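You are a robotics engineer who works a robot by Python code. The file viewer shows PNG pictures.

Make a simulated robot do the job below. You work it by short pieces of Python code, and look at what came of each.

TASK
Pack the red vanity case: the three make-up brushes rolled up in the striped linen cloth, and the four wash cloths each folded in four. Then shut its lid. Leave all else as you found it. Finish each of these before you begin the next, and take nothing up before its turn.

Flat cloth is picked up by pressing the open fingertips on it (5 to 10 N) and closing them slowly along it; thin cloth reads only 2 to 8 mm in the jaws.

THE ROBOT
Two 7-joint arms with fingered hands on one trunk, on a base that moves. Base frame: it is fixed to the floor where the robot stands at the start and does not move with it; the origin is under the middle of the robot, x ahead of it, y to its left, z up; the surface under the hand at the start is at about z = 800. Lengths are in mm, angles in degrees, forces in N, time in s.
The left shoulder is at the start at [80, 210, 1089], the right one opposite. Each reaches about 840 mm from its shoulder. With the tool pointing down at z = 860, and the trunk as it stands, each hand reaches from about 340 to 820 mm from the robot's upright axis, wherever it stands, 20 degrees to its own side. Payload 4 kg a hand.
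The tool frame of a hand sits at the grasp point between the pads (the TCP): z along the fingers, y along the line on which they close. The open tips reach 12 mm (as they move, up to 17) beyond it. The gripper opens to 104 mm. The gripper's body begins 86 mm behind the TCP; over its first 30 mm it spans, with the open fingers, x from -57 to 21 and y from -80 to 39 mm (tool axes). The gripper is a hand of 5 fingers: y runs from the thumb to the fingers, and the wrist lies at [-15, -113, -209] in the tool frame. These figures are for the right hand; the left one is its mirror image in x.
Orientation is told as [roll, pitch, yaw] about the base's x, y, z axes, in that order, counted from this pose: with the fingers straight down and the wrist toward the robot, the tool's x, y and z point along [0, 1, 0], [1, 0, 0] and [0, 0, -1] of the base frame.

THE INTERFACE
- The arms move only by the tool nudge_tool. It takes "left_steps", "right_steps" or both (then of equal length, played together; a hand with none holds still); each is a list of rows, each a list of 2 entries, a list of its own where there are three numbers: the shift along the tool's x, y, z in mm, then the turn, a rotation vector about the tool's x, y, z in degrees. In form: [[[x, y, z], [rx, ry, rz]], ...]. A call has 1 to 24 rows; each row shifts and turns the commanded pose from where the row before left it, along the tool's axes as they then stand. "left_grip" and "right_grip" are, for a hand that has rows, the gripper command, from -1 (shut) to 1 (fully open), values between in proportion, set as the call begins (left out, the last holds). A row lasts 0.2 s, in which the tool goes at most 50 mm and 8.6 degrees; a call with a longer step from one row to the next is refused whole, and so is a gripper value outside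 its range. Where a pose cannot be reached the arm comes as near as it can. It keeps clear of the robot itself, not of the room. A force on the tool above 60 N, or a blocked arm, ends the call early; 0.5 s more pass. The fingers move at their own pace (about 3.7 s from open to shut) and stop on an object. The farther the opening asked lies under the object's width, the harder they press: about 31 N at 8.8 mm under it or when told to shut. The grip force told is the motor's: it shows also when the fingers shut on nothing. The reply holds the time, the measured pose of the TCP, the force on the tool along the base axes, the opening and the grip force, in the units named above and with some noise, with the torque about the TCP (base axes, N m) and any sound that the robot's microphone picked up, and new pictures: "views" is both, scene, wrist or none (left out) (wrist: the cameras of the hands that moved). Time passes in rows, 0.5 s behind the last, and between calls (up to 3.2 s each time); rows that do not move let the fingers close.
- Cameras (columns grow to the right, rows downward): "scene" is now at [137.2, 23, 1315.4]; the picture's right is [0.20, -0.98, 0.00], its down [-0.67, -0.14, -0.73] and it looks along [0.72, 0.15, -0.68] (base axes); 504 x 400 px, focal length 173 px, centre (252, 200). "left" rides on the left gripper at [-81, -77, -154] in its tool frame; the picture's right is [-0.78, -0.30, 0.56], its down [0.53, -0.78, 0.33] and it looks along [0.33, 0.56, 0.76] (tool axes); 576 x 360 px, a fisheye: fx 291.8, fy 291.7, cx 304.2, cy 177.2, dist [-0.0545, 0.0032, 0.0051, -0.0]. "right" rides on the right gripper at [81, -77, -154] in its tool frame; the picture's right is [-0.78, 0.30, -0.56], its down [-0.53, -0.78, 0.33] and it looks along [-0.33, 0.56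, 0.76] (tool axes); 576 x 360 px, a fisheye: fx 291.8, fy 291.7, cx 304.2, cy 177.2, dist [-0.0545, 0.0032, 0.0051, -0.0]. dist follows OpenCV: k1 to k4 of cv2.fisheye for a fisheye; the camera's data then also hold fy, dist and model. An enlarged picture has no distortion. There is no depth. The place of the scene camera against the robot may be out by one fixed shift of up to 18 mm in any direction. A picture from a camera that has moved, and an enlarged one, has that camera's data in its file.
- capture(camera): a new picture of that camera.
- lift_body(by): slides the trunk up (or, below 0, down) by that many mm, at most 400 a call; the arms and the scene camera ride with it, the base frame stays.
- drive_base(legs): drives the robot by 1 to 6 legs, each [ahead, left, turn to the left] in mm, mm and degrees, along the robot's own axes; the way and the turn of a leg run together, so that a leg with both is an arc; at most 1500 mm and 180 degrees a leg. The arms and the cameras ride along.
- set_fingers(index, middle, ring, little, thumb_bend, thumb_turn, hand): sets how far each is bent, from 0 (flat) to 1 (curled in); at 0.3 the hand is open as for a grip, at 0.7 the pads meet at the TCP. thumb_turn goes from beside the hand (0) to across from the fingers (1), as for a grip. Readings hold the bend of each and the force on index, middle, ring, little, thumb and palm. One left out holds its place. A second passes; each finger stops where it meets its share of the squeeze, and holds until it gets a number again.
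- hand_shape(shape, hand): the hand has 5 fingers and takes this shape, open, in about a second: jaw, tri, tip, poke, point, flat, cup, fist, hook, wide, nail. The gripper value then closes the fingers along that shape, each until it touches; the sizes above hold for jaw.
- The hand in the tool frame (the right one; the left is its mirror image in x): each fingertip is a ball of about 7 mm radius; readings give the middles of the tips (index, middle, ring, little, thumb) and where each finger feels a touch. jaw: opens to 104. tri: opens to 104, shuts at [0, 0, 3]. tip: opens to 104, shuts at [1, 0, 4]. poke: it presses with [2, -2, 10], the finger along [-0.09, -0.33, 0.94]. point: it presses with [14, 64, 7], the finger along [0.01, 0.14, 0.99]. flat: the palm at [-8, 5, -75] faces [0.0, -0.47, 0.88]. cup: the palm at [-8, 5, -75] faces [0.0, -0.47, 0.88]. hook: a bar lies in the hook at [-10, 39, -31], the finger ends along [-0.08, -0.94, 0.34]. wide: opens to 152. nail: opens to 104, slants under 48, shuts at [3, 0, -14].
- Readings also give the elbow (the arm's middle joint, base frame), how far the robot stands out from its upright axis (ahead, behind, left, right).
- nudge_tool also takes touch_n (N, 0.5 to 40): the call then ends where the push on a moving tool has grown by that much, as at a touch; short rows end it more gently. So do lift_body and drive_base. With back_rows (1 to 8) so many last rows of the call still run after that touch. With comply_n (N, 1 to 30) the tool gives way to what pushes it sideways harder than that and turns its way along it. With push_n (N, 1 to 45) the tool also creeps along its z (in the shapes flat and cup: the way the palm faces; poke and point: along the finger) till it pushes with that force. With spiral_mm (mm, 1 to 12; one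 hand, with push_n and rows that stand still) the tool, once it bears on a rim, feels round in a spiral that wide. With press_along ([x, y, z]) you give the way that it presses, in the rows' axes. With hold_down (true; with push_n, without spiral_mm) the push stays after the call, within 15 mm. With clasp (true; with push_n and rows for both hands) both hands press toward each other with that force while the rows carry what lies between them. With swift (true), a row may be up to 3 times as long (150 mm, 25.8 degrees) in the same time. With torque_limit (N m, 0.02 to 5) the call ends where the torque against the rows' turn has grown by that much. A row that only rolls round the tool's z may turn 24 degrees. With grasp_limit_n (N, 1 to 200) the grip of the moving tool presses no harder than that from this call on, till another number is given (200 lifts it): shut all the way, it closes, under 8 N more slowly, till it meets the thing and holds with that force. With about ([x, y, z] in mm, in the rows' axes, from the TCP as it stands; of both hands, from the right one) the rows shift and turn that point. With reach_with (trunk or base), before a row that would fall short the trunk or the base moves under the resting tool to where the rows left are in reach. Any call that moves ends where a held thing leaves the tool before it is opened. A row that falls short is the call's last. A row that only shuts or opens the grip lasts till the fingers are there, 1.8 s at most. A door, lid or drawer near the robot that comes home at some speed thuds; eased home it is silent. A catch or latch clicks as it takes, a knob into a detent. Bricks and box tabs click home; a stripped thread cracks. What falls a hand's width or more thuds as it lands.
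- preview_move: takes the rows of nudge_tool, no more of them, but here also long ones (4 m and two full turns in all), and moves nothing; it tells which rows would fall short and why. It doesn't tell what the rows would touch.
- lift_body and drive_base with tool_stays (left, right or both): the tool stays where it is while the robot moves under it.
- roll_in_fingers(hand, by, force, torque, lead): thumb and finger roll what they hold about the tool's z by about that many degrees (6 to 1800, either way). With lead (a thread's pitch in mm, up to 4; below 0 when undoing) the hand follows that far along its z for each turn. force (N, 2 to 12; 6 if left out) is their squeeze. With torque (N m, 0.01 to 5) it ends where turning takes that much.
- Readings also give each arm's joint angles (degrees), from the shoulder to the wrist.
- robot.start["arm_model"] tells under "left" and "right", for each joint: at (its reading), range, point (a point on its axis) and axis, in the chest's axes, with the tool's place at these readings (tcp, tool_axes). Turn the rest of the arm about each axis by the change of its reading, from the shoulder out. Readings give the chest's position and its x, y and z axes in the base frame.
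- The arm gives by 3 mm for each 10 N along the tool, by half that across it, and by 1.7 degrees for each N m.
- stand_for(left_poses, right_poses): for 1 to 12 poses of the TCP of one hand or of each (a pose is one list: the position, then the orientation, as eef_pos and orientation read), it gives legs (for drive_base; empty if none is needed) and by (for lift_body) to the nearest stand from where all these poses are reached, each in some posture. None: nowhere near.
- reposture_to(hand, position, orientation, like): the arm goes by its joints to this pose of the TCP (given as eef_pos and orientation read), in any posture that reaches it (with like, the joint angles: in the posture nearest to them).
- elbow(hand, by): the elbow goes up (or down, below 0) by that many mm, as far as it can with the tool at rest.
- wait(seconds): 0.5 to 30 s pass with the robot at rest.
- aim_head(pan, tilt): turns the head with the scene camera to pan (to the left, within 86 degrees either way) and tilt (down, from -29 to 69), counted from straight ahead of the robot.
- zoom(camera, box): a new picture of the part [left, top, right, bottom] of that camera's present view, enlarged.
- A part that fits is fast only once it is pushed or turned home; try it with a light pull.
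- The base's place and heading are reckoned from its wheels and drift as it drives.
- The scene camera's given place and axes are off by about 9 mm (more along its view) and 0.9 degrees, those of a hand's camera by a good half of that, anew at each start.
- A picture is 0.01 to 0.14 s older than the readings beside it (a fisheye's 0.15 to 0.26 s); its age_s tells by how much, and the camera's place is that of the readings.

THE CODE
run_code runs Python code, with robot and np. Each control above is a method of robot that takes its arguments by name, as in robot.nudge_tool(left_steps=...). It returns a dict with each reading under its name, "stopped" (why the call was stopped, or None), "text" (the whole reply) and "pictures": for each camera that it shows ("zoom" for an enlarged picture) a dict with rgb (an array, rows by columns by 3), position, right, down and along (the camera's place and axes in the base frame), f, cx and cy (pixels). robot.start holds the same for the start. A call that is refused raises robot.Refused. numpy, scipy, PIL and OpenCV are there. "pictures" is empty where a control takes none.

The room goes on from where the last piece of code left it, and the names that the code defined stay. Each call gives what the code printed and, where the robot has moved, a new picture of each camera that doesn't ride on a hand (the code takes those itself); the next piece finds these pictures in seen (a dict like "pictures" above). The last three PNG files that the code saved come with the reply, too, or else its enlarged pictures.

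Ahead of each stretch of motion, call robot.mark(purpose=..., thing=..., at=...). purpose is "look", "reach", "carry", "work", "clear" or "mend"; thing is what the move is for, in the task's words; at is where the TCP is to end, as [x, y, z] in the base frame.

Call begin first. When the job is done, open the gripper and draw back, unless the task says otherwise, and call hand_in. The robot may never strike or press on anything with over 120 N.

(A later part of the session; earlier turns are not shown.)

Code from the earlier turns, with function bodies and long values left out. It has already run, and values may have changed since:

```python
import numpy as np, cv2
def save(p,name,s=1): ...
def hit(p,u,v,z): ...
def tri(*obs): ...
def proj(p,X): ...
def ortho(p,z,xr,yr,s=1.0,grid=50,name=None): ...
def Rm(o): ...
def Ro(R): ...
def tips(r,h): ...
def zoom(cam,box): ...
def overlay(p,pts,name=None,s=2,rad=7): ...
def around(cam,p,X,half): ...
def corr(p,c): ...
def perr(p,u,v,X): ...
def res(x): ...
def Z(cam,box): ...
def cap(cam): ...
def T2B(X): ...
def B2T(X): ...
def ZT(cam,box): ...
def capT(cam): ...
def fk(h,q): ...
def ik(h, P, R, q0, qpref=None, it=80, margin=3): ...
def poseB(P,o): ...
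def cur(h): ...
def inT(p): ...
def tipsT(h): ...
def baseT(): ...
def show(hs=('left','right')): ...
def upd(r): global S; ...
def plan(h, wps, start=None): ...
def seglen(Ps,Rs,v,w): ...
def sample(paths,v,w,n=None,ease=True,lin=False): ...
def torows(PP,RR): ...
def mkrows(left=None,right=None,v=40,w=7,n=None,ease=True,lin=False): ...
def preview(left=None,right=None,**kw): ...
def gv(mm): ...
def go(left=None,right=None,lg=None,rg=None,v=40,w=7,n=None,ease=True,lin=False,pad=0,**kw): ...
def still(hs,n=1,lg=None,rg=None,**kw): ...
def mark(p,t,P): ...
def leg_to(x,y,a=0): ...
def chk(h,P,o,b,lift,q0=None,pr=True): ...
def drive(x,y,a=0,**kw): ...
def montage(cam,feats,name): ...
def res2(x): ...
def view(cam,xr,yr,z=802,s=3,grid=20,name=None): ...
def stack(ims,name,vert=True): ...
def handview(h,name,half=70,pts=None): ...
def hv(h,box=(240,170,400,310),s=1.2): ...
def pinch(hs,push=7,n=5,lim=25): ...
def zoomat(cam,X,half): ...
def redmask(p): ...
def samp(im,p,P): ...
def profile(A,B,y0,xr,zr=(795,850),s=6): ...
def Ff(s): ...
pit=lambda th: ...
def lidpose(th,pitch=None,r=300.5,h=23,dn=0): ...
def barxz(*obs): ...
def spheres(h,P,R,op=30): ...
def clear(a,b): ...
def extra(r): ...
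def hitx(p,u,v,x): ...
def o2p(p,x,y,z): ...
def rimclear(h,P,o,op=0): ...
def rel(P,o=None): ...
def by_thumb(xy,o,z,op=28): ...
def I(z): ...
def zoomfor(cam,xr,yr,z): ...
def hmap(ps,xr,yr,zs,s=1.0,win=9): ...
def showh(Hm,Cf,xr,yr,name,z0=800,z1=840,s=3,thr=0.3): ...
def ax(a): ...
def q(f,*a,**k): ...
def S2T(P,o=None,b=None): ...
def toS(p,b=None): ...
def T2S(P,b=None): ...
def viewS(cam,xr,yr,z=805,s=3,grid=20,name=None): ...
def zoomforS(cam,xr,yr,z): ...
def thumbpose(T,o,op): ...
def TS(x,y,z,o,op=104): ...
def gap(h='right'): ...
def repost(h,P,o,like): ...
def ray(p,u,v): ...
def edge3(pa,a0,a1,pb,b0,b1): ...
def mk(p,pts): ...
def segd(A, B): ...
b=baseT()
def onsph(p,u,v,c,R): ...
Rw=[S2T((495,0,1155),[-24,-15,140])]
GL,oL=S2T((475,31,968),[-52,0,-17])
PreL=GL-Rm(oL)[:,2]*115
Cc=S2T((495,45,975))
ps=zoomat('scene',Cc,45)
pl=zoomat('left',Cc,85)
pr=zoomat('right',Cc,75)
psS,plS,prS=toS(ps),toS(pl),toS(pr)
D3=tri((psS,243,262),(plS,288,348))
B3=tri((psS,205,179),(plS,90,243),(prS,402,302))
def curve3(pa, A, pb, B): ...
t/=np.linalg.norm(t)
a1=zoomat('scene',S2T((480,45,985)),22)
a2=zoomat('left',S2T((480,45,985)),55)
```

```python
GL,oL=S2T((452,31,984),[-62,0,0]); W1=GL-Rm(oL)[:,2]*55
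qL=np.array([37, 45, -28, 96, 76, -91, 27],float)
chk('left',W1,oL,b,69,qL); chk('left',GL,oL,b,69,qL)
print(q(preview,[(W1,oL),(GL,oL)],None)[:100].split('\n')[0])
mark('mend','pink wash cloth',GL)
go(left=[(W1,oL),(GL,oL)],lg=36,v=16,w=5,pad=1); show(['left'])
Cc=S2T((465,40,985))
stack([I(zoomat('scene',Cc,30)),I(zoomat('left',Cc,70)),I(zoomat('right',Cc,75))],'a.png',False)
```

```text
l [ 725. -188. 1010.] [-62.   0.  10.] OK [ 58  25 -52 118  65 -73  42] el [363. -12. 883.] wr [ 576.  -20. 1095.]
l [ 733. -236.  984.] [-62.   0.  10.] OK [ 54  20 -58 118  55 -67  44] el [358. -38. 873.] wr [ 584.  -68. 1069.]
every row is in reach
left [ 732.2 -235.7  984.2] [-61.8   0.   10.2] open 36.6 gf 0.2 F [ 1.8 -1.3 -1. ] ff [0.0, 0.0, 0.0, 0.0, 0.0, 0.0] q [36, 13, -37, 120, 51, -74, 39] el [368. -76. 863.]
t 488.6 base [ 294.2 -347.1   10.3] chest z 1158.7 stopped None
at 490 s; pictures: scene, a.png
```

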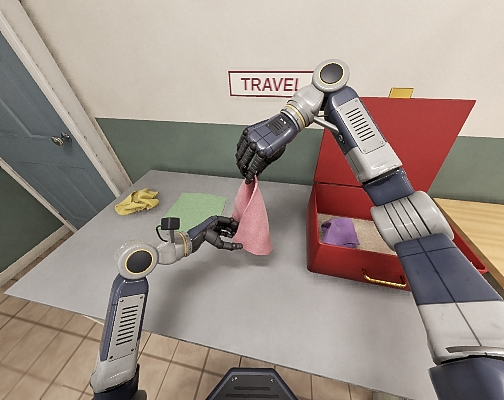

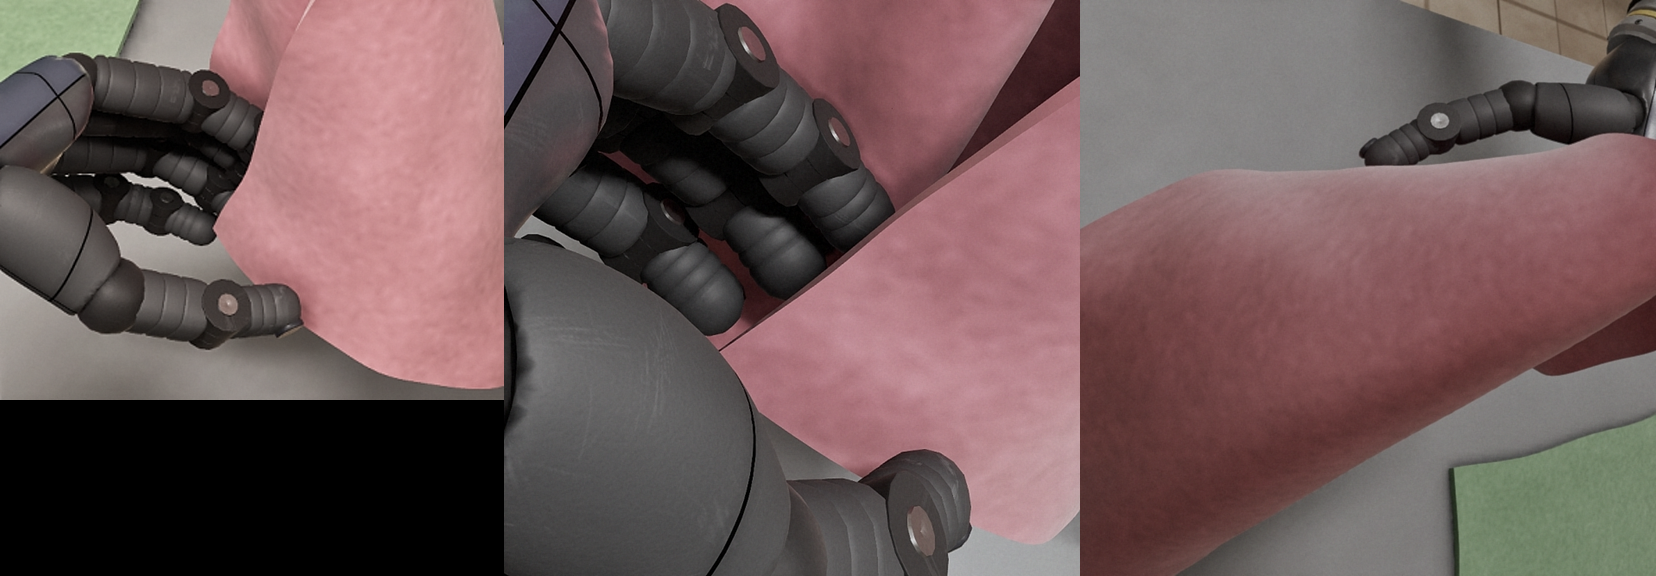

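```python
Cc=S2T((465,40,985)); psS=toS(zoomat('scene',Cc,30)); plS=toS(zoomat('left',Cc,70))
Dn=tri((psS,213,229),(plS,212,353)); print(Dn)
E=curve3(plS,[(280,303),(350,250),(430,190),(520,120)],psS,np.array([(213,229),(243,185),(260,130),(268,75),(290,30),(308,0)],float)); print(E)
Rl=Rm([-62,0,0]); Pl=T2S(cur('left')[0])
for X in [Dn[0]]+[e[0] for e in E]: print((Rl.T@(X-Pl)).round())
```

```text
(array([457.1,  54.7, 979.1]), [2.2, 2.2])
[(array([454.9,  49.5, 993.2]), [0.1, 0.1]), (array([ 456.2,   42.5, 1005.7]), [0.0, 0.0]), (array([ 455.2,   37.7, 1022.6]), [0.1, 0.1]), (array([ 453.7,   33.6, 1040. ]), [0.0, 0.0])]
[ 16.   6. -18.]
[  1.   4. -20.]
[-14.   5. -20.]
[-31.   4. -24.]
[-48.   3. -28.]
at 490 s; pictures: 1198_zoom.png, 1200_zoom.png
```

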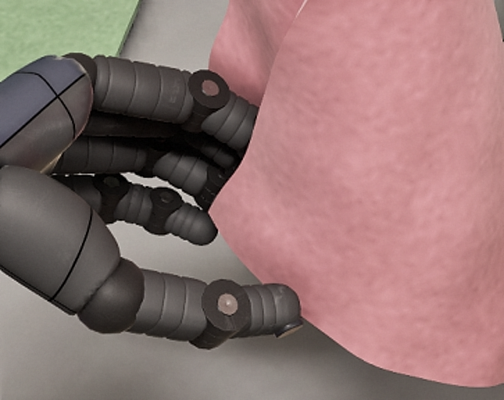

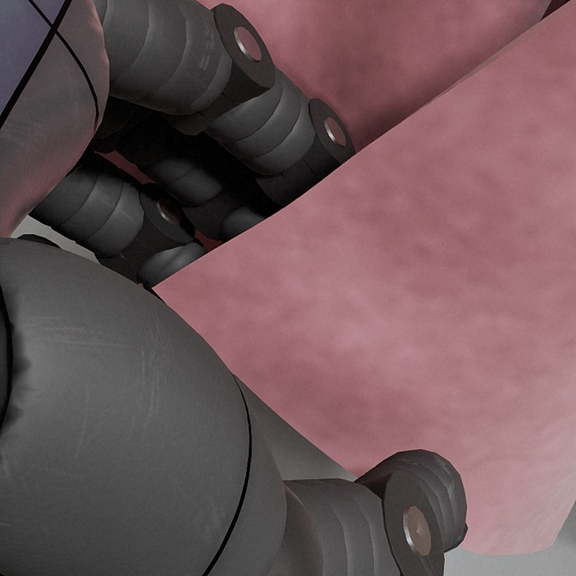

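```python
Dn=tri((psS,211,212),(plS,152,288)); print(Dn,(Rl.T@(Dn[0]-Pl)).round())
E=curve3(plS,[(220,246),(290,203),(380,137),(500,55)],psS,np.array([(211,212),(240,172),(255,125),(266,70),(288,28),(305,0)],float))
for e in E: print(e,(Rl.T@(e[0]-Pl)).round())
stack([I(zoomat('scene',Cc,30)),I(zoomat('left',Cc,70))],'a.png',False)
```

```text
(array([475.3,  57.6, 967.3]), [0.5, 0.5]) [ 27.  24. -15.]
(array([473.2,  50.8, 982.3]), [0.0, 0.0]) [ 11.  22. -16.]
(array([471.3,  44.3, 997. ]), [0.1, 0.1]) [ -5.  20. -18.]
(array([ 468.3,   39. , 1018.1]), [0.1, 0.1]) [-26.  17. -23.]
(array([ 463.4,   34. , 1042.6]), [0.1, 0.1]) [-50.  13. -30.]
at 490 s; pictures: a.png
```

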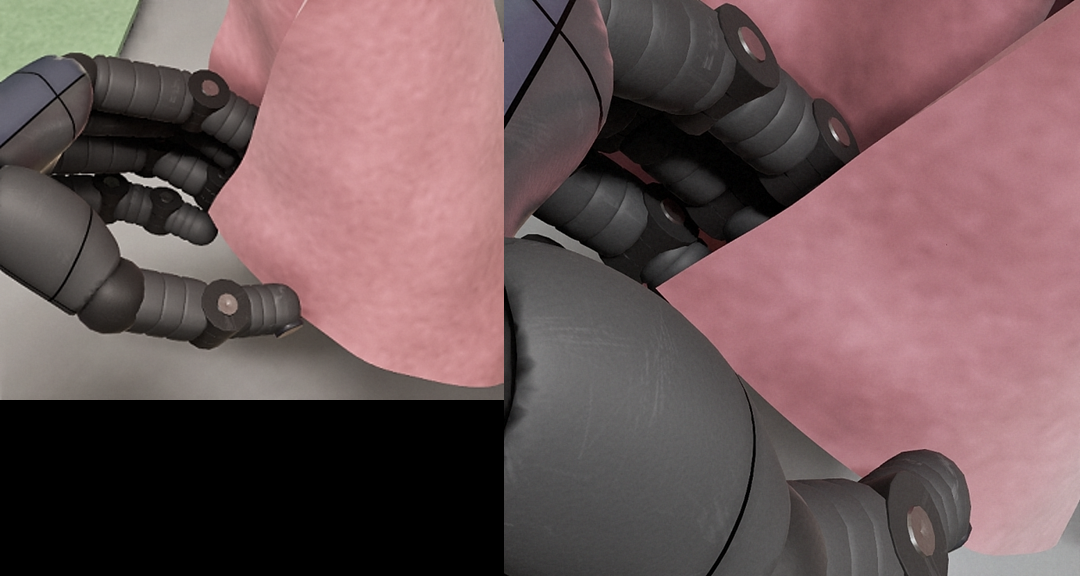

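```python
r=upd(robot.nudge_tool(left_steps=[[[0,0,-2],[0,0,0]],[[0,0,-2],[0,0,0]],[[0,0,0],[0,0,0]],[[0,0,0],[0,0,0]],[[0,0,0],[0,0,0]],[[0,0,0],[0,0,0]]],left_grip=-1,grasp_limit_n=25)); show(['left']); print(gap('left'))
stack([I(zoomat('scene',Cc,30)),I(zoomat('left',Cc,70))],'a.png',False)
```

```text
left [ 731.8 -232.6  986.2] [-61.8   0.   10.2] open 0.0 gf 3.3 F [ 2.1 -1.3 -1.4] ff [0.0, 0.1, 0.0, 0.0, 0.1, 0.0] q [36, 14, -36, 120, 52, -74, 39] el [370. -74. 863.]
t 491.7 base [ 294.2 -347.1   10.3] chest z 1158.7 stopped None
[16.9, 17.5]
at 492 s; pictures: scene, a.png
```

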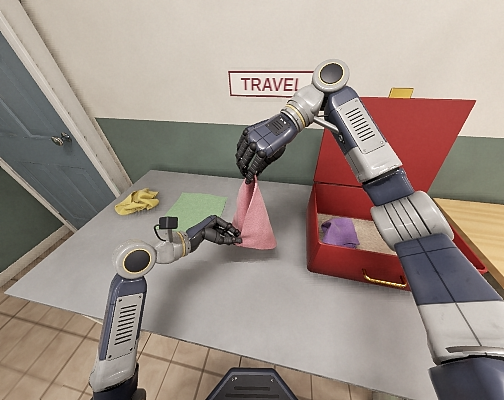

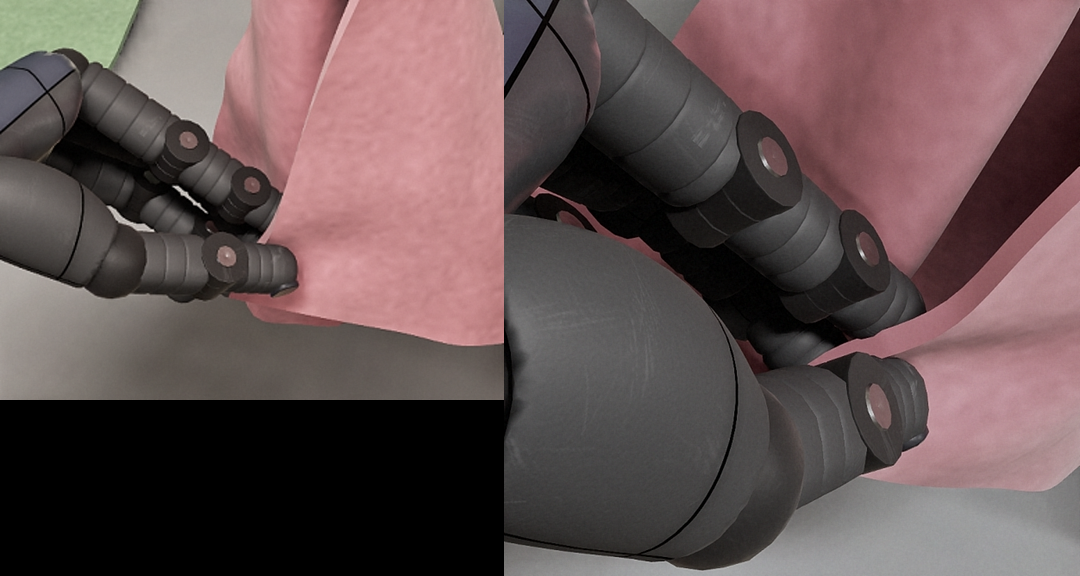

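```python
Lw=[S2T((465,75,990),[-50,-3,-3]),S2T((485,120,1010),[-32,-8,-8]),S2T((498,150,1045),[-12,-13,-13]),S2T((500,158,1062),[0,-15,-15])]
Rw=[S2T((497,-5,1145),[-20,-15,100]),S2T((500,-15,1120),[-12,-15,55]),S2T((500,-28,1085),[-4,-15,25]),S2T((500,-36,1062),[0,-15,15])]
for l,r_ in zip(Lw,Rw):
    print(round(np.linalg.norm(l[0]-r_[0])),clear(spheres('left',l[0],Rm(l[1]),0),spheres('right',r_[0],Rm(r_[1]),0))[0])
txt=q(preview,Lw,Rw); print(txt.split('\n')[0])
still(['left'],n=1); show(['left']); print(gap('left'))
```

```text
177 130
175 137
182 73
194 45
every row is in reach
left [ 731.8 -232.6  986.2] [-61.8   0.   10.2] open 0.0 gf 24.9 F [ 2.1 -1.3 -1.4] ff [0.0, 0.0, 0.0, 0.0, 0.1, 0.0] q [36, 13, -36, 120, 52, -74, 39] el [369. -75. 863.]
t 494.2 base [ 294.2 -347.1   10.3] chest z 1158.7 stopped None
[13.8, 14.8]
at 494 s; pictures: scene
```

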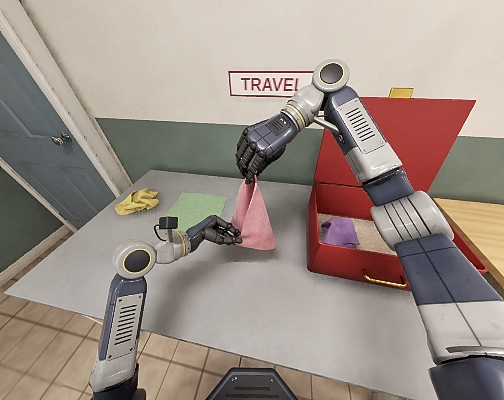

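```python
mark('mend','pink wash cloth',Rw[-1][0])
go(left=Lw,right=Rw,v=26,w=7,pad=2); show(['left','right']); print(gap('left'),gap('right'))
Cc=S2T((490,60,980))
stack([I(zoomat('scene',Cc,75)),I(capT('left')),I(capT('right'))],'a.png',False)
```

```text
left [ 758.9 -101.7 1061.6] [  0.1 -14.9  -4.9] open 0.0 gf 25.5 F [ 2.  -1.6 -1.3] ff [0.0, 0.0, 0.0, 0.1, 0.0, 0.0] q [37, 58, -42, 119, 41, -100, 24] el [498.  70. 989.]
right [ 792.7 -293.4 1061.6] [ -0.2 -15.2  25.2] open 0.0 gf 24.5 F [0.7 1.9 1.2] ff [0.0, 0.0, 0.0, 0.1, 0.1, 0.1] q [31, 86, -70, 114, 47, -87, 61] el [ 689. -656. 1134.]
t 498.6 base [ 294.2 -347.1   10.3] chest z 1159.6 stopped None
[12.8, 14.8] [12.7, 15.7]
at 499 s; pictures: scene, a.png
```

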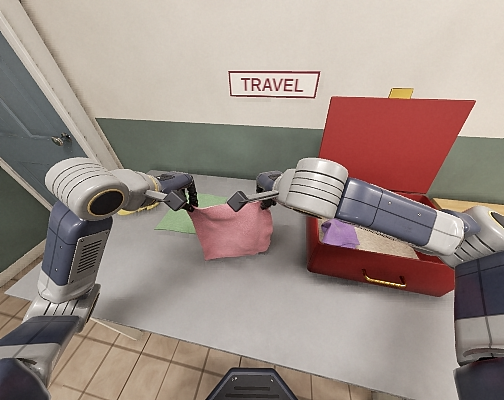

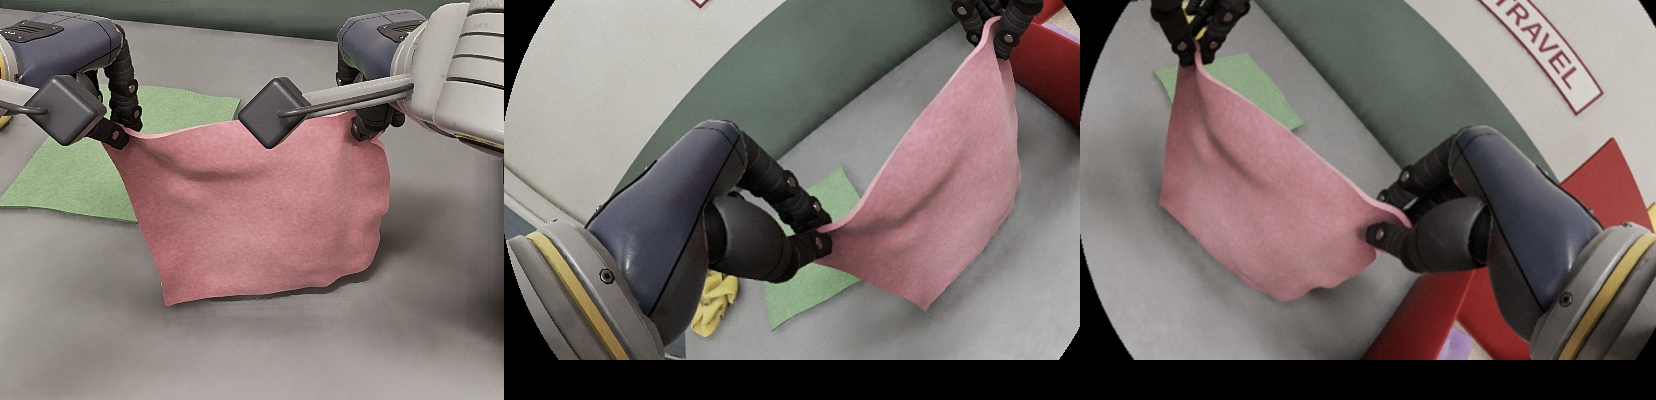

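```python
Cc=S2T((500,50,900))
psS=toS(zoomat('scene',Cc,52)); plS=toS(zoomat('left',Cc,95)); prS=toS(zoomat('right',Cc,95))
stack([I(psS),I(plS),I(prS)],'a.png',False)
Cc=S2T((500,-50,900))
stack([I(zoomat('scene',Cc,30)),I(zoomat('left',Cc,50)),I(zoomat('right',Cc,60))],'b.png',False)
```

```text
at 501 s; pictures: a.png, b.png
```

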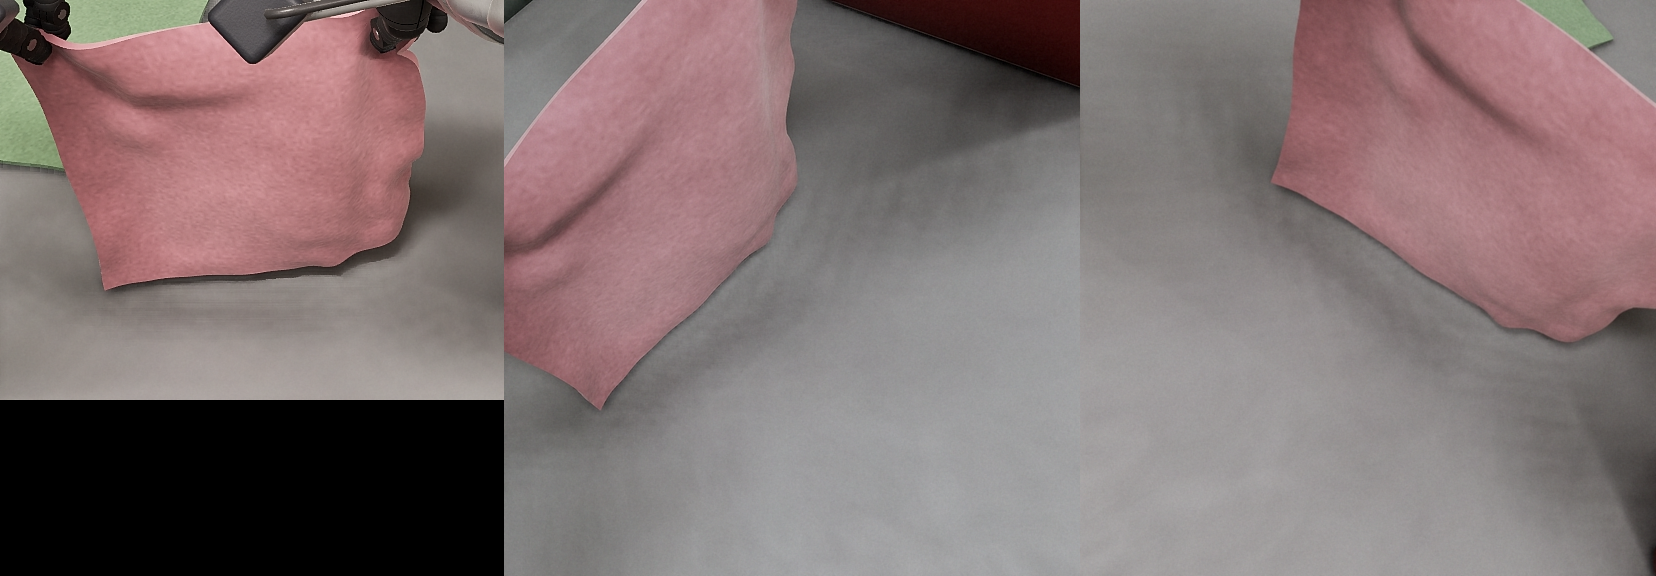

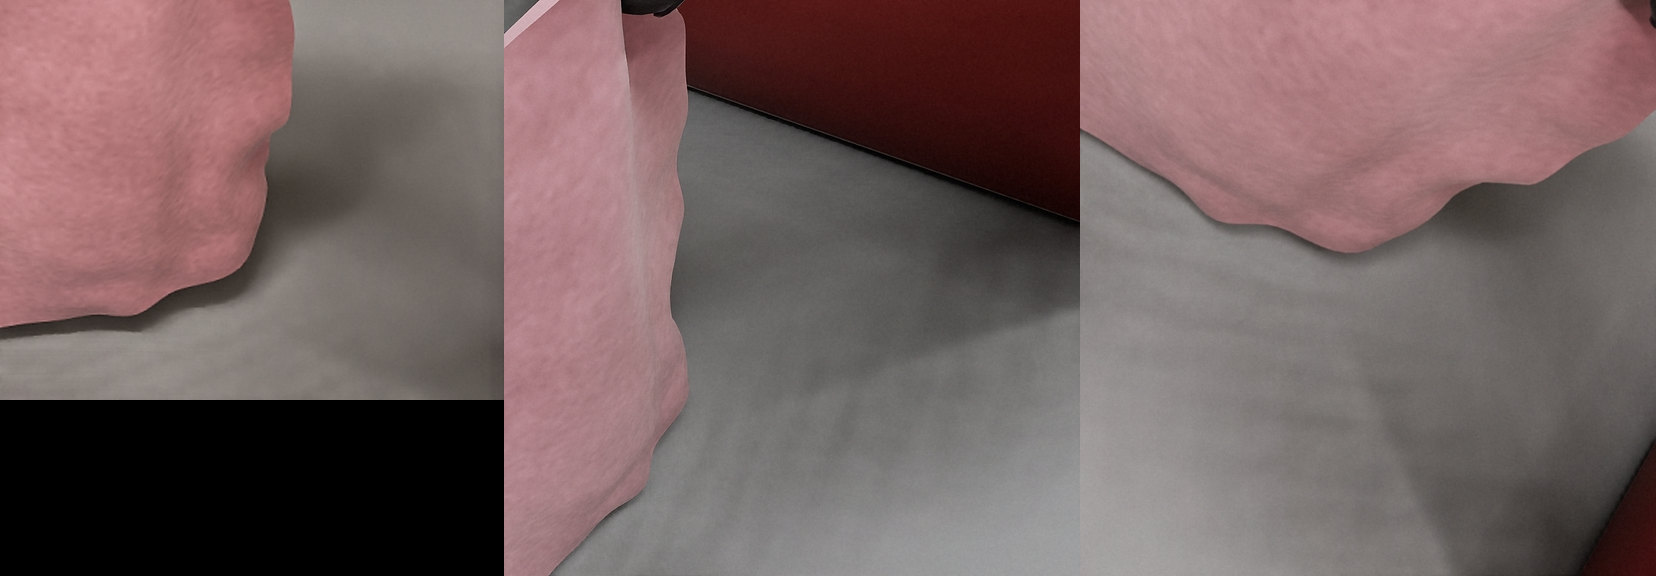

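```python
print(tri((psS,105,290),(plS,97,409),(prS,193,183)))
print(tri((psS,337,265),(plS,266,243),(prS,427,327)))
print(tri((psS,395,240),(plS,292,188),(prS,490,341)))
print(tri((psS,420,155),(plS,288,60)))
for uv in [(395,240),(407,215),(410,170),(421,155),(426,100),(415,58)]:
    o,d=ray(psS,*uv); print(uv,[(o+d*(x-o[0])/d[0]).round().tolist() for x in (490,510,530)])
```

```text
(array([482. , 166. , 816.2]), [1.4, 0.7, 2.0])
(array([496.4,  -4.9, 823.8]), [2.4, 3.0, 2.7])
(array([512.5, -47.3, 829.2]), [3.8, 4.5, 1.9])
(array([517.7, -62. , 935.9]), [3.8, 3.8])
(395, 240) [[490.0, -45.0, 871.0], [510.0, -48.0, 840.0], [530.0, -50.0, 809.0]]
(407, 215) [[490.0, -52.0, 901.0], [510.0, -55.0, 872.0], [530.0, -58.0, 842.0]]
(410, 170) [[490.0, -52.0, 950.0], [510.0, -54.0, 924.0], [530.0, -57.0, 897.0]]
(421, 155) [[490.0, -58.0, 965.0], [510.0, -61.0, 940.0], [530.0, -64.0, 914.0]]
(426, 100) [[490.0, -58.0, 1016.0], [510.0, -61.0, 994.0], [530.0, -64.0, 971.0]]
(415, 58) [[490.0, -50.0, 1051.0], [510.0, -52.0, 1030.0], [530.0, -55.0, 1010.0]]
at 501 s; pictures: none, as the robot has not moved
```

```python
yl,yr=162,-41
def both(pts): return [S2T((x,yl,z),[0,p,-15]) for x,z,p in pts],[S2T((x,yr,z),[0,p,15]) for x,z,p in pts]
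pour1=[(510,1056,-15),(500,1036,-15),(460,1010,-15),(412,964,-15),(386,928,-15)]
pour2=[(424,908,-10),(466,868,-2),(488,826,4)]
L1,R1=both(pour1); L2,R2=both(pour2)
print(q(preview,L1+L2,R1+R2).split('\n')[0])
qL=np.array([37, 58, -42, 119, 41, -100, 24.]); qR=np.array([31, 86, -70, 114, 47, -87, 61.])
for l,r_ in list(zip(L1+L2,R1+R2))[3:]:
    qL=chk('left',*l,b,70,qL)[0]; qR=chk('right',*r_,b,70,qR)[0]
```

```text
every row is in reach
l [ 671. -114.  964.] [  0. -15.  -5.] OK [ 72  50 -82 138  34 -80  34] el [344. 103. 967.] wr [ 506.  -86. 1137.]
r [ 707. -314.  964.] [  0. -15.  25.] OK [ 32  57 -81 131  18 -97  60] el [ 632. -652.  993.] wr [ 562. -398. 1137.]
l [ 645. -119.  928.] [  0. -15.  -5.] OK [  85   54 -103  141   25  -69   40] el [293. 116. 988.] wr [ 480.  -91. 1101.]
r [ 681. -318.  928.] [  0. -15.  25.] OK [ 37  51 -94 134   8 -94  63] el [ 608. -664.  972.] wr [ 537. -402. 1101.]
l [ 682. -112.  908.] [  0. -10.  -5.] OK [ 74  51 -93 130  30 -73  35] el [337. 106. 971.] wr [ 533.  -85. 1094.]
r [ 719. -312.  908.] [  0. -10.  25.] OK [ 37  51 -88 124  15 -89  57] el [ 607. -661.  969.] wr [ 588. -389. 1094.]
l [ 724. -104.  868.] [ 0. -2. -5.] OK [ 62  50 -86 115  34 -75  30] el [383.  95. 964.] wr [ 602.  -80. 1073.]
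r [ 760. -304.  868.] [ 0. -2. 25.] OK [ 33  51 -82 110  24 -83  50] el [ 614. -649.  969.] wr [ 654. -370. 1073.]
l [ 745. -100.  826.] [ 0.  4. -5.] OK [ 56  49 -85 104  36 -74  27] el [406.  85. 961.] wr [ 645.  -78. 1043.]
r [ 782. -300.  826.] [ 0.  4. 25.] OK [ 30  50 -81  98  28 -79  46] el [ 617. -636.  966.] wr [ 696. -356. 1043.]
at 501 s; pictures: scene
```

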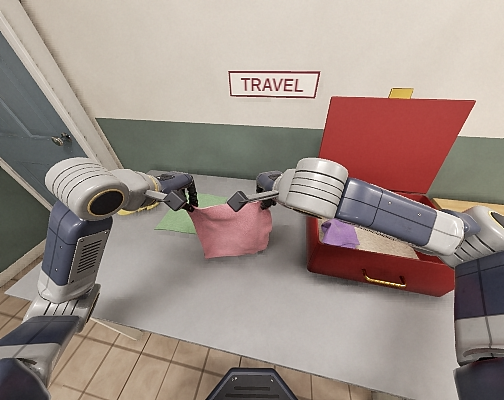

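```python
pour1=[(522,1058,-15),(512,1040,-15),(488,1027,-15),(455,1005,-15),(415,964,-15),(390,928,-15)]
L1,R1=both(pour1)
mark('work','pink wash cloth',R2[-1][0])
go(left=L1,right=R1,v=18,w=7,pad=1); show(['left','right']); print(gap('left'),gap('right'))
Cc=S2T((470,60,830))
psS=toS(zoomat('scene',Cc,60)); plS=toS(capT('left')); prS=toS(capT('right'))
stack([I(psS),I(plS),I(prS)],'a.png',False)
```

```text
left [ 648.5 -118.7  928.1] [  0.  -15.   -4.7] open 0.0 gf 25.2 F [ 1.8 -1.5  1. ] ff [0.1, 0.1, 0.0, 0.1, 0.0, 0.0] q [73, -5, -69, 142, 12, -90, -16] el [ 317. -155.  861.]
right [ 685.5 -317.5  928.3] [  0.3 -15.1  25.1] open 0.0 gf 25.5 F [ 1.9 -0.3 -0.1] ff [0.0, 0.1, 0.1, 0.0, 0.0, 0.1] q [36, 69, -101, 135, 16, -90, 81] el [ 661. -674. 1055.]
t 504.2 base [ 294.2 -347.1   10.3] chest z 1158.7 stopped None
[12.8, 14.8] [12.7, 15.7]
at 504 s; pictures: scene, a.png
```

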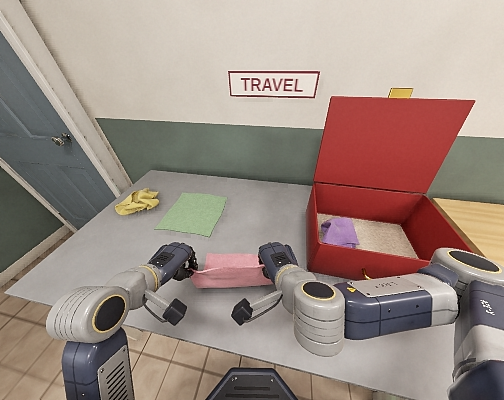

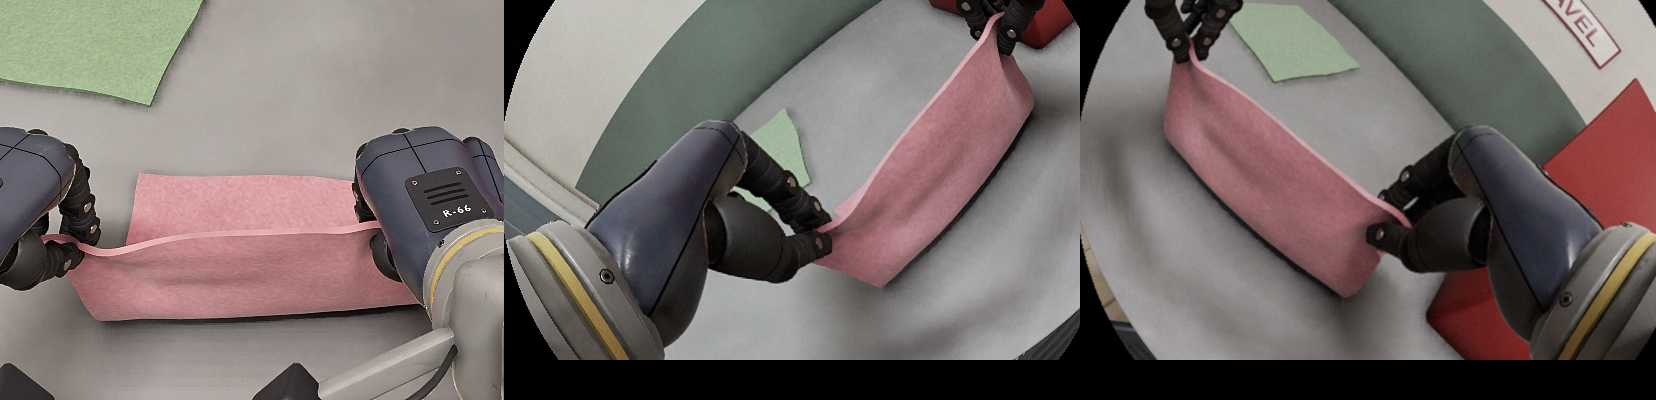

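```python
for uv in [(139,173),(200,175),(260,176),(320,179),(352,181),(128,240)]: print(uv,hit(psS,*uv,804).round())
print([hit(psS,*uv,812).round() for uv in [(103,320),(250,318),(400,305)]])
Rl_=Rm([0,-15,-15]); 
a2=zoomat('right',cur('left')[0],35); a3=zoomat('left',cur('right')[0],35); a4=zoomat('scene',S2T((390,150,925)),22)
stack([I(a2),I(a3),I(a4)],'a.png',False)
```

```text
(139, 173) [514. 169. 804.]
(200, 175) [512. 115. 804.]
(260, 176) [511.  61. 804.]
(320, 179) [508.   8. 804.]
(352, 181) [506. -20. 804.]
(128, 240) [452. 166. 804.]
[array([385., 169., 812.]), array([387.,  58., 812.]), array([397., -55., 812.])]
at 504 s; pictures: a.png
```

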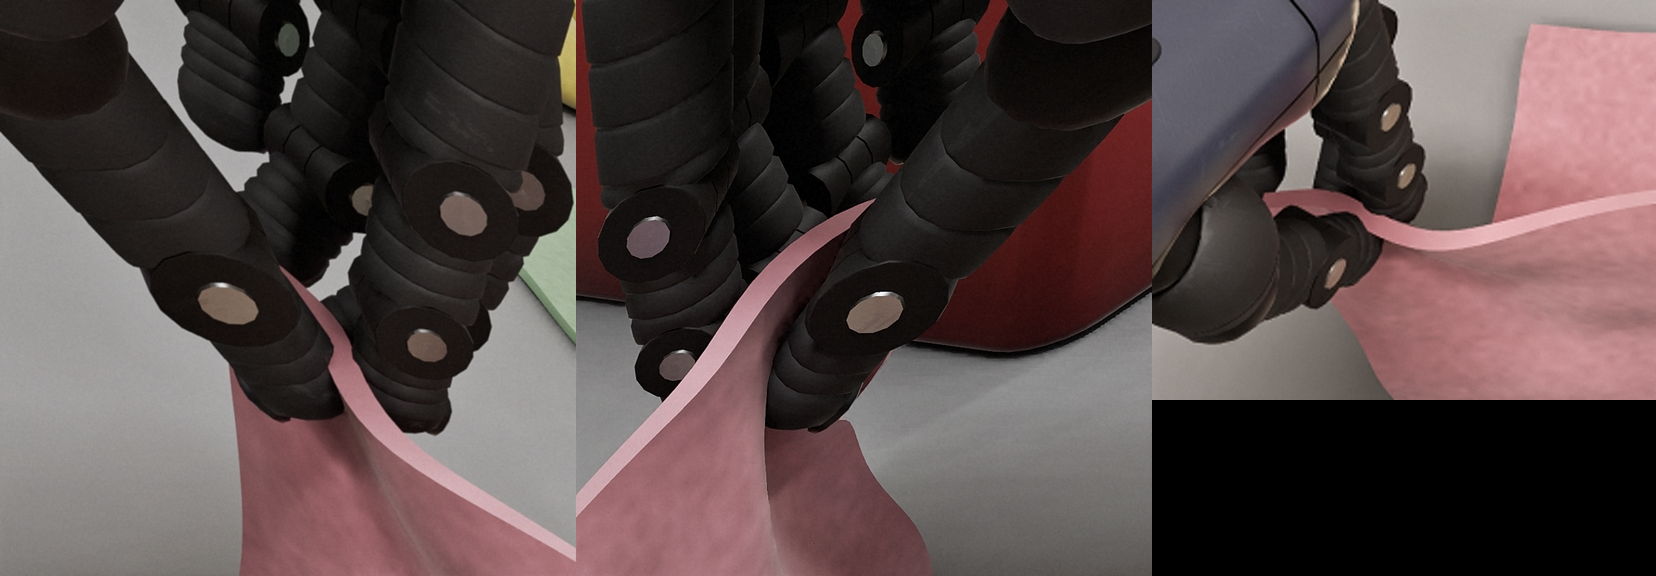

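```python
L2=[S2T((430,159,906),[0,-10,-15]),S2T((475,156,866),[0,-2,-15]),S2T((498,155,825),[0,4,-15])]
R2=[S2T((420,-45,904),[0,-10,15]),S2T((457,-48,864),[0,-2,15]),S2T((477,-49,825),[0,4,15])]
print(q(preview,L2,R2).split('\n')[0])
go(left=L2,right=R2,v=18,w=7,pad=0); show(['left','right']); print(gap('left'),gap('right'))
Cc=S2T((470,60,815))
psS=toS(zoomat('scene',Cc,50)); plS=toS(capT('left')); prS=toS(capT('right'))
stack([I(psS),I(plS),I(prS)],'a.png',False)
```

```text
every row is in reach
left [ 756.7 -105.6  825. ] [-0.4  3.8 -4.6] open 0.0 gf 25.1 F [ 0.4 -1.9  0.7] ff [0.0, 0.0, 0.1, 0.0, 0.0, 0.0] q [46, 33, -65, 103, 25, -82, 14] el [411.  19. 902.]
right [ 772.8 -309.9  825.5] [-0.1  3.8 25.5] open 0.0 gf 25.0 F [ 0.  -0.7  0.8] ff [0.0, 0.1, 0.0, 0.1, 0.0, 0.0] q [34, 68, -98, 103, 38, -70, 62] el [ 663. -665. 1049.]
t 507.1 base [ 294.2 -347.1   10.3] chest z 1158.3 stopped None
[12.8, 14.8] [12.7, 15.7]
at 507 s; pictures: scene, a.png
```

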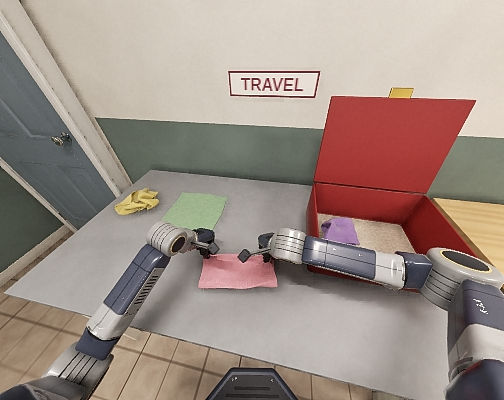

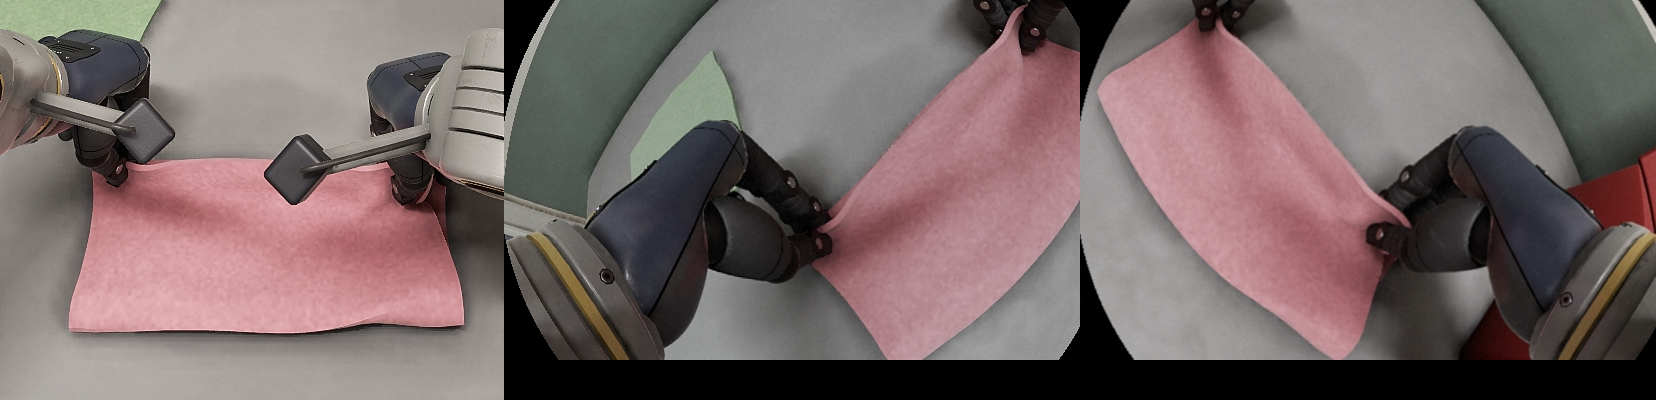

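```python
mark('clear','pink wash cloth',S2T((500,-20,940)))
still(['left','right'],n=1,lg=24,rg=24)
Lw=[S2T((506,158,850),[0,4,-15]),S2T((530,200,920),[0,-3,-15]),S2T((560,270,980),[0,-8,-15])]
Rw=[S2T((487,-50,850),[0,4,15]),S2T((495,-50,905),[0,0,40]),S2T((490,-30,945),[0,-1.5,80])]
go(left=Lw,right=Rw,rg=46,lg=30,v=30,w=7); show(['left','right'])
im=viewS('scene',(340,560),(-130,230),z=812,s=3.5,name='a.png')
```

```text
left [797.3  19.1 980.8] [ 0.2 -7.7 -4.9] open 28.8 gf 0.1 F [ 0.2 -2.3 -1.7] ff [0.0, 0.1, 0.0, 0.1, 0.0, 0.0] q [50, 53, -45, 99, 47, -86, 2] el [441.  87. 968.]
right [ 781.9 -288.7  944.7] [ 0.1 -1.5 90.1] open 44.9 gf 0.0 F [ 1.1 -0.4 -0.1] ff [0.1, 0.0, 0.0, 0.0, 0.0, 0.0] q [35, 79, -80, 89, 98, -66, -31] el [ 673. -677. 1099.]
t 511.3 base [ 294.2 -347.1   10.3] chest z 1159.0 stopped None
at 511 s; pictures: scene, a.png
```

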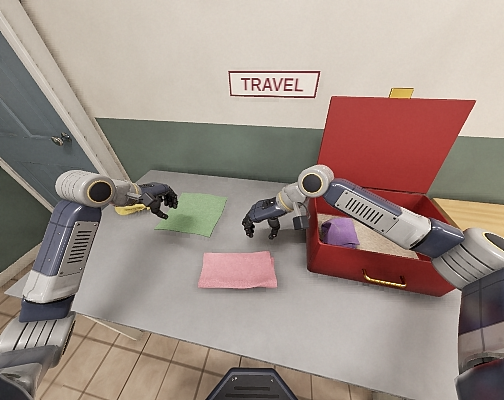

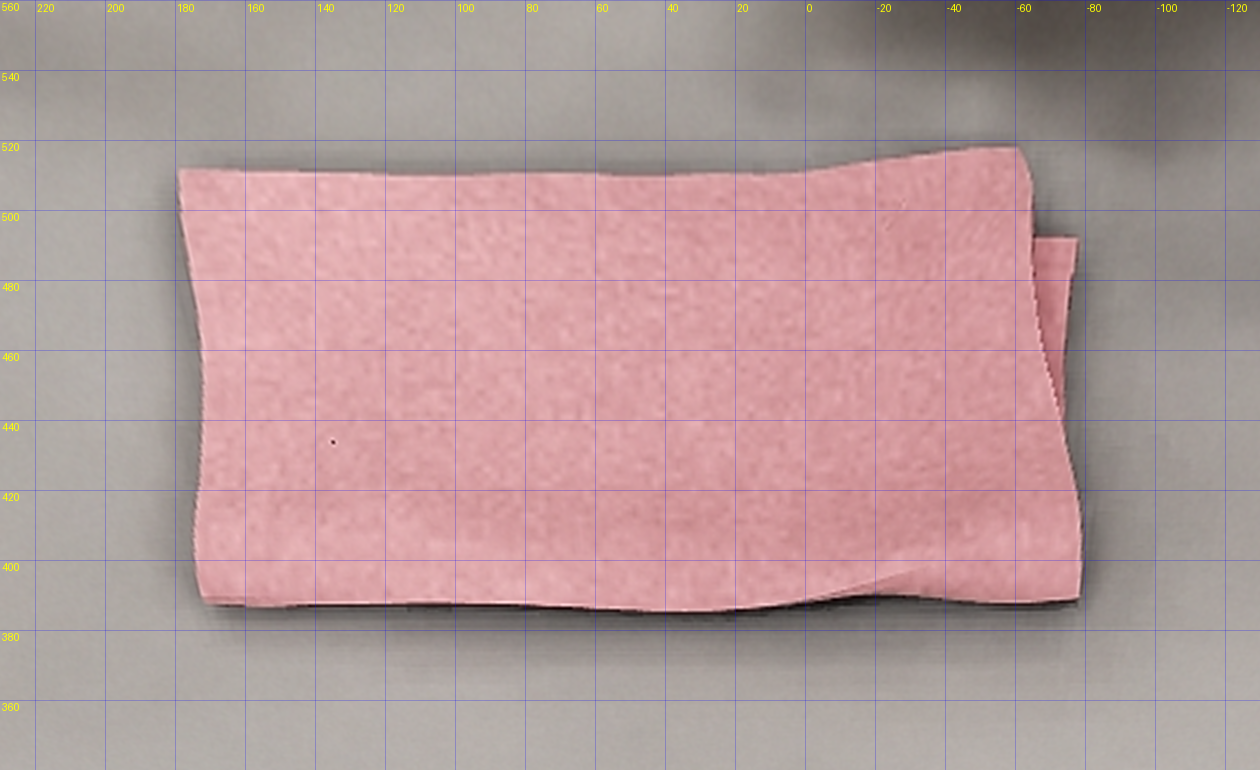

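```python
Cc=S2T((500,-55,812))
a1=toS(zoomat('scene',Cc,20)); a2=toS(zoomat('right',Cc,60)); a3=toS(zoomat('left',Cc,40))
stack([I(a1),I(a2),I(a3)],'a.png',False)
```

```text
at 511 s; pictures: a.png
```

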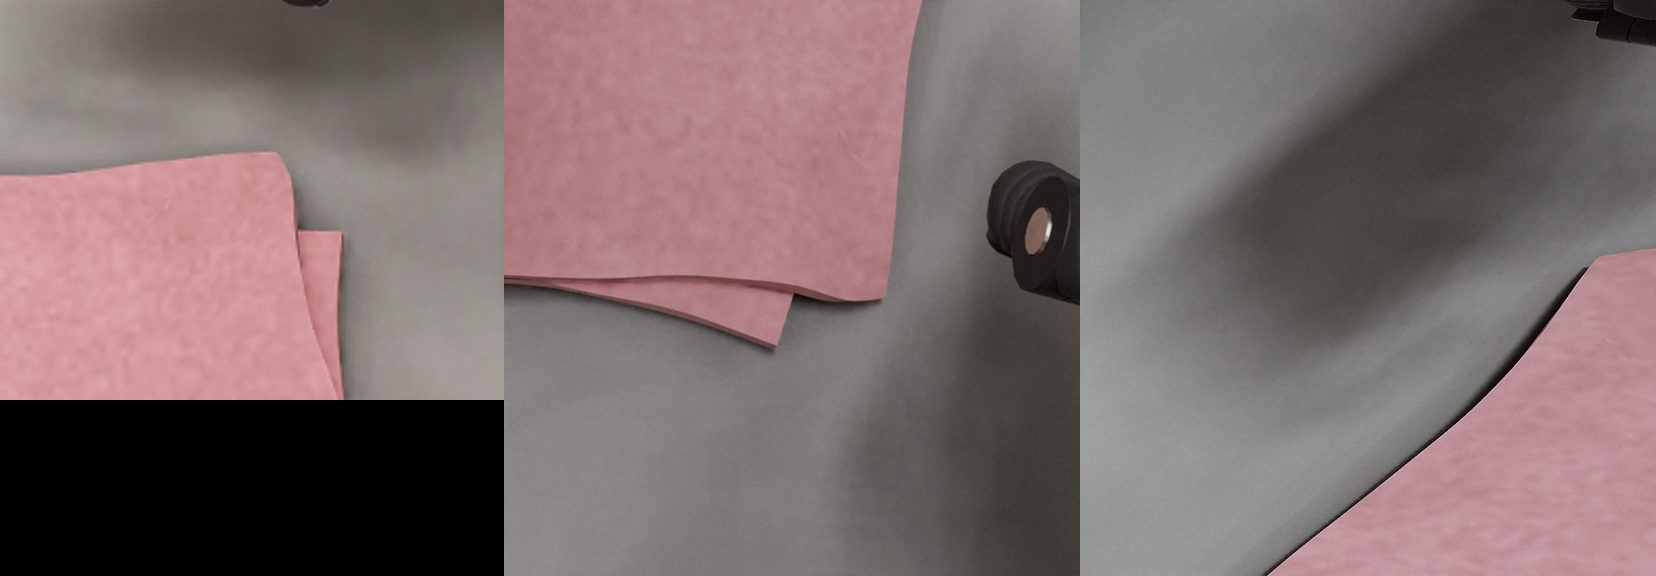

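```python
Rw=[S2T((455,32,880),[0,-1.5,90]),S2T((446,44,845),[0,-1.5,90]),S2T((446,44,822),[0,-1.5,90])]
mark('reach','pink wash cloth',Rw[-1][0])
go(right=Rw,v=24,w=7); show(['right'])
pinch(['right']); print(gap('right'))
Cc=S2T((446,44,815))
stack([I(zoomat('scene',Cc,45)),I(zoomat('right',Cc,110)),I(zoomat('left',Cc,70))],'a.png',False)
```

```text
right [ 724.4 -224.1  821.2] [  0.2  -1.2 100. ] open 44.9 gf 0.0 F [-0.8 -1.4  0. ] ff [0.0, 0.1, 0.0, 0.0, 0.1, 0.1] q [25, 67, -92, 85, 89, -54, -37] el [ 676. -627. 1041.]
t 513.3 base [ 294.2 -347.1   10.3] chest z 1158.4 stopped None
right [ 724.8 -224.   817.6] [ -0.1  -1.3 100.4] open 0.0 gf 24.8 F [ 1.8 -2.4  6.9] ff [0.0, 0.1, 0.0, 0.0, 0.0, 0.0] q [25, 66, -92, 84, 89, -54, -38] el [ 675. -626. 1038.]
t 518.1 base [ 294.2 -347.1   10.3] chest z 1158.4 stopped None
[19.3, 21.2]
at 518 s; pictures: scene, a.png
```

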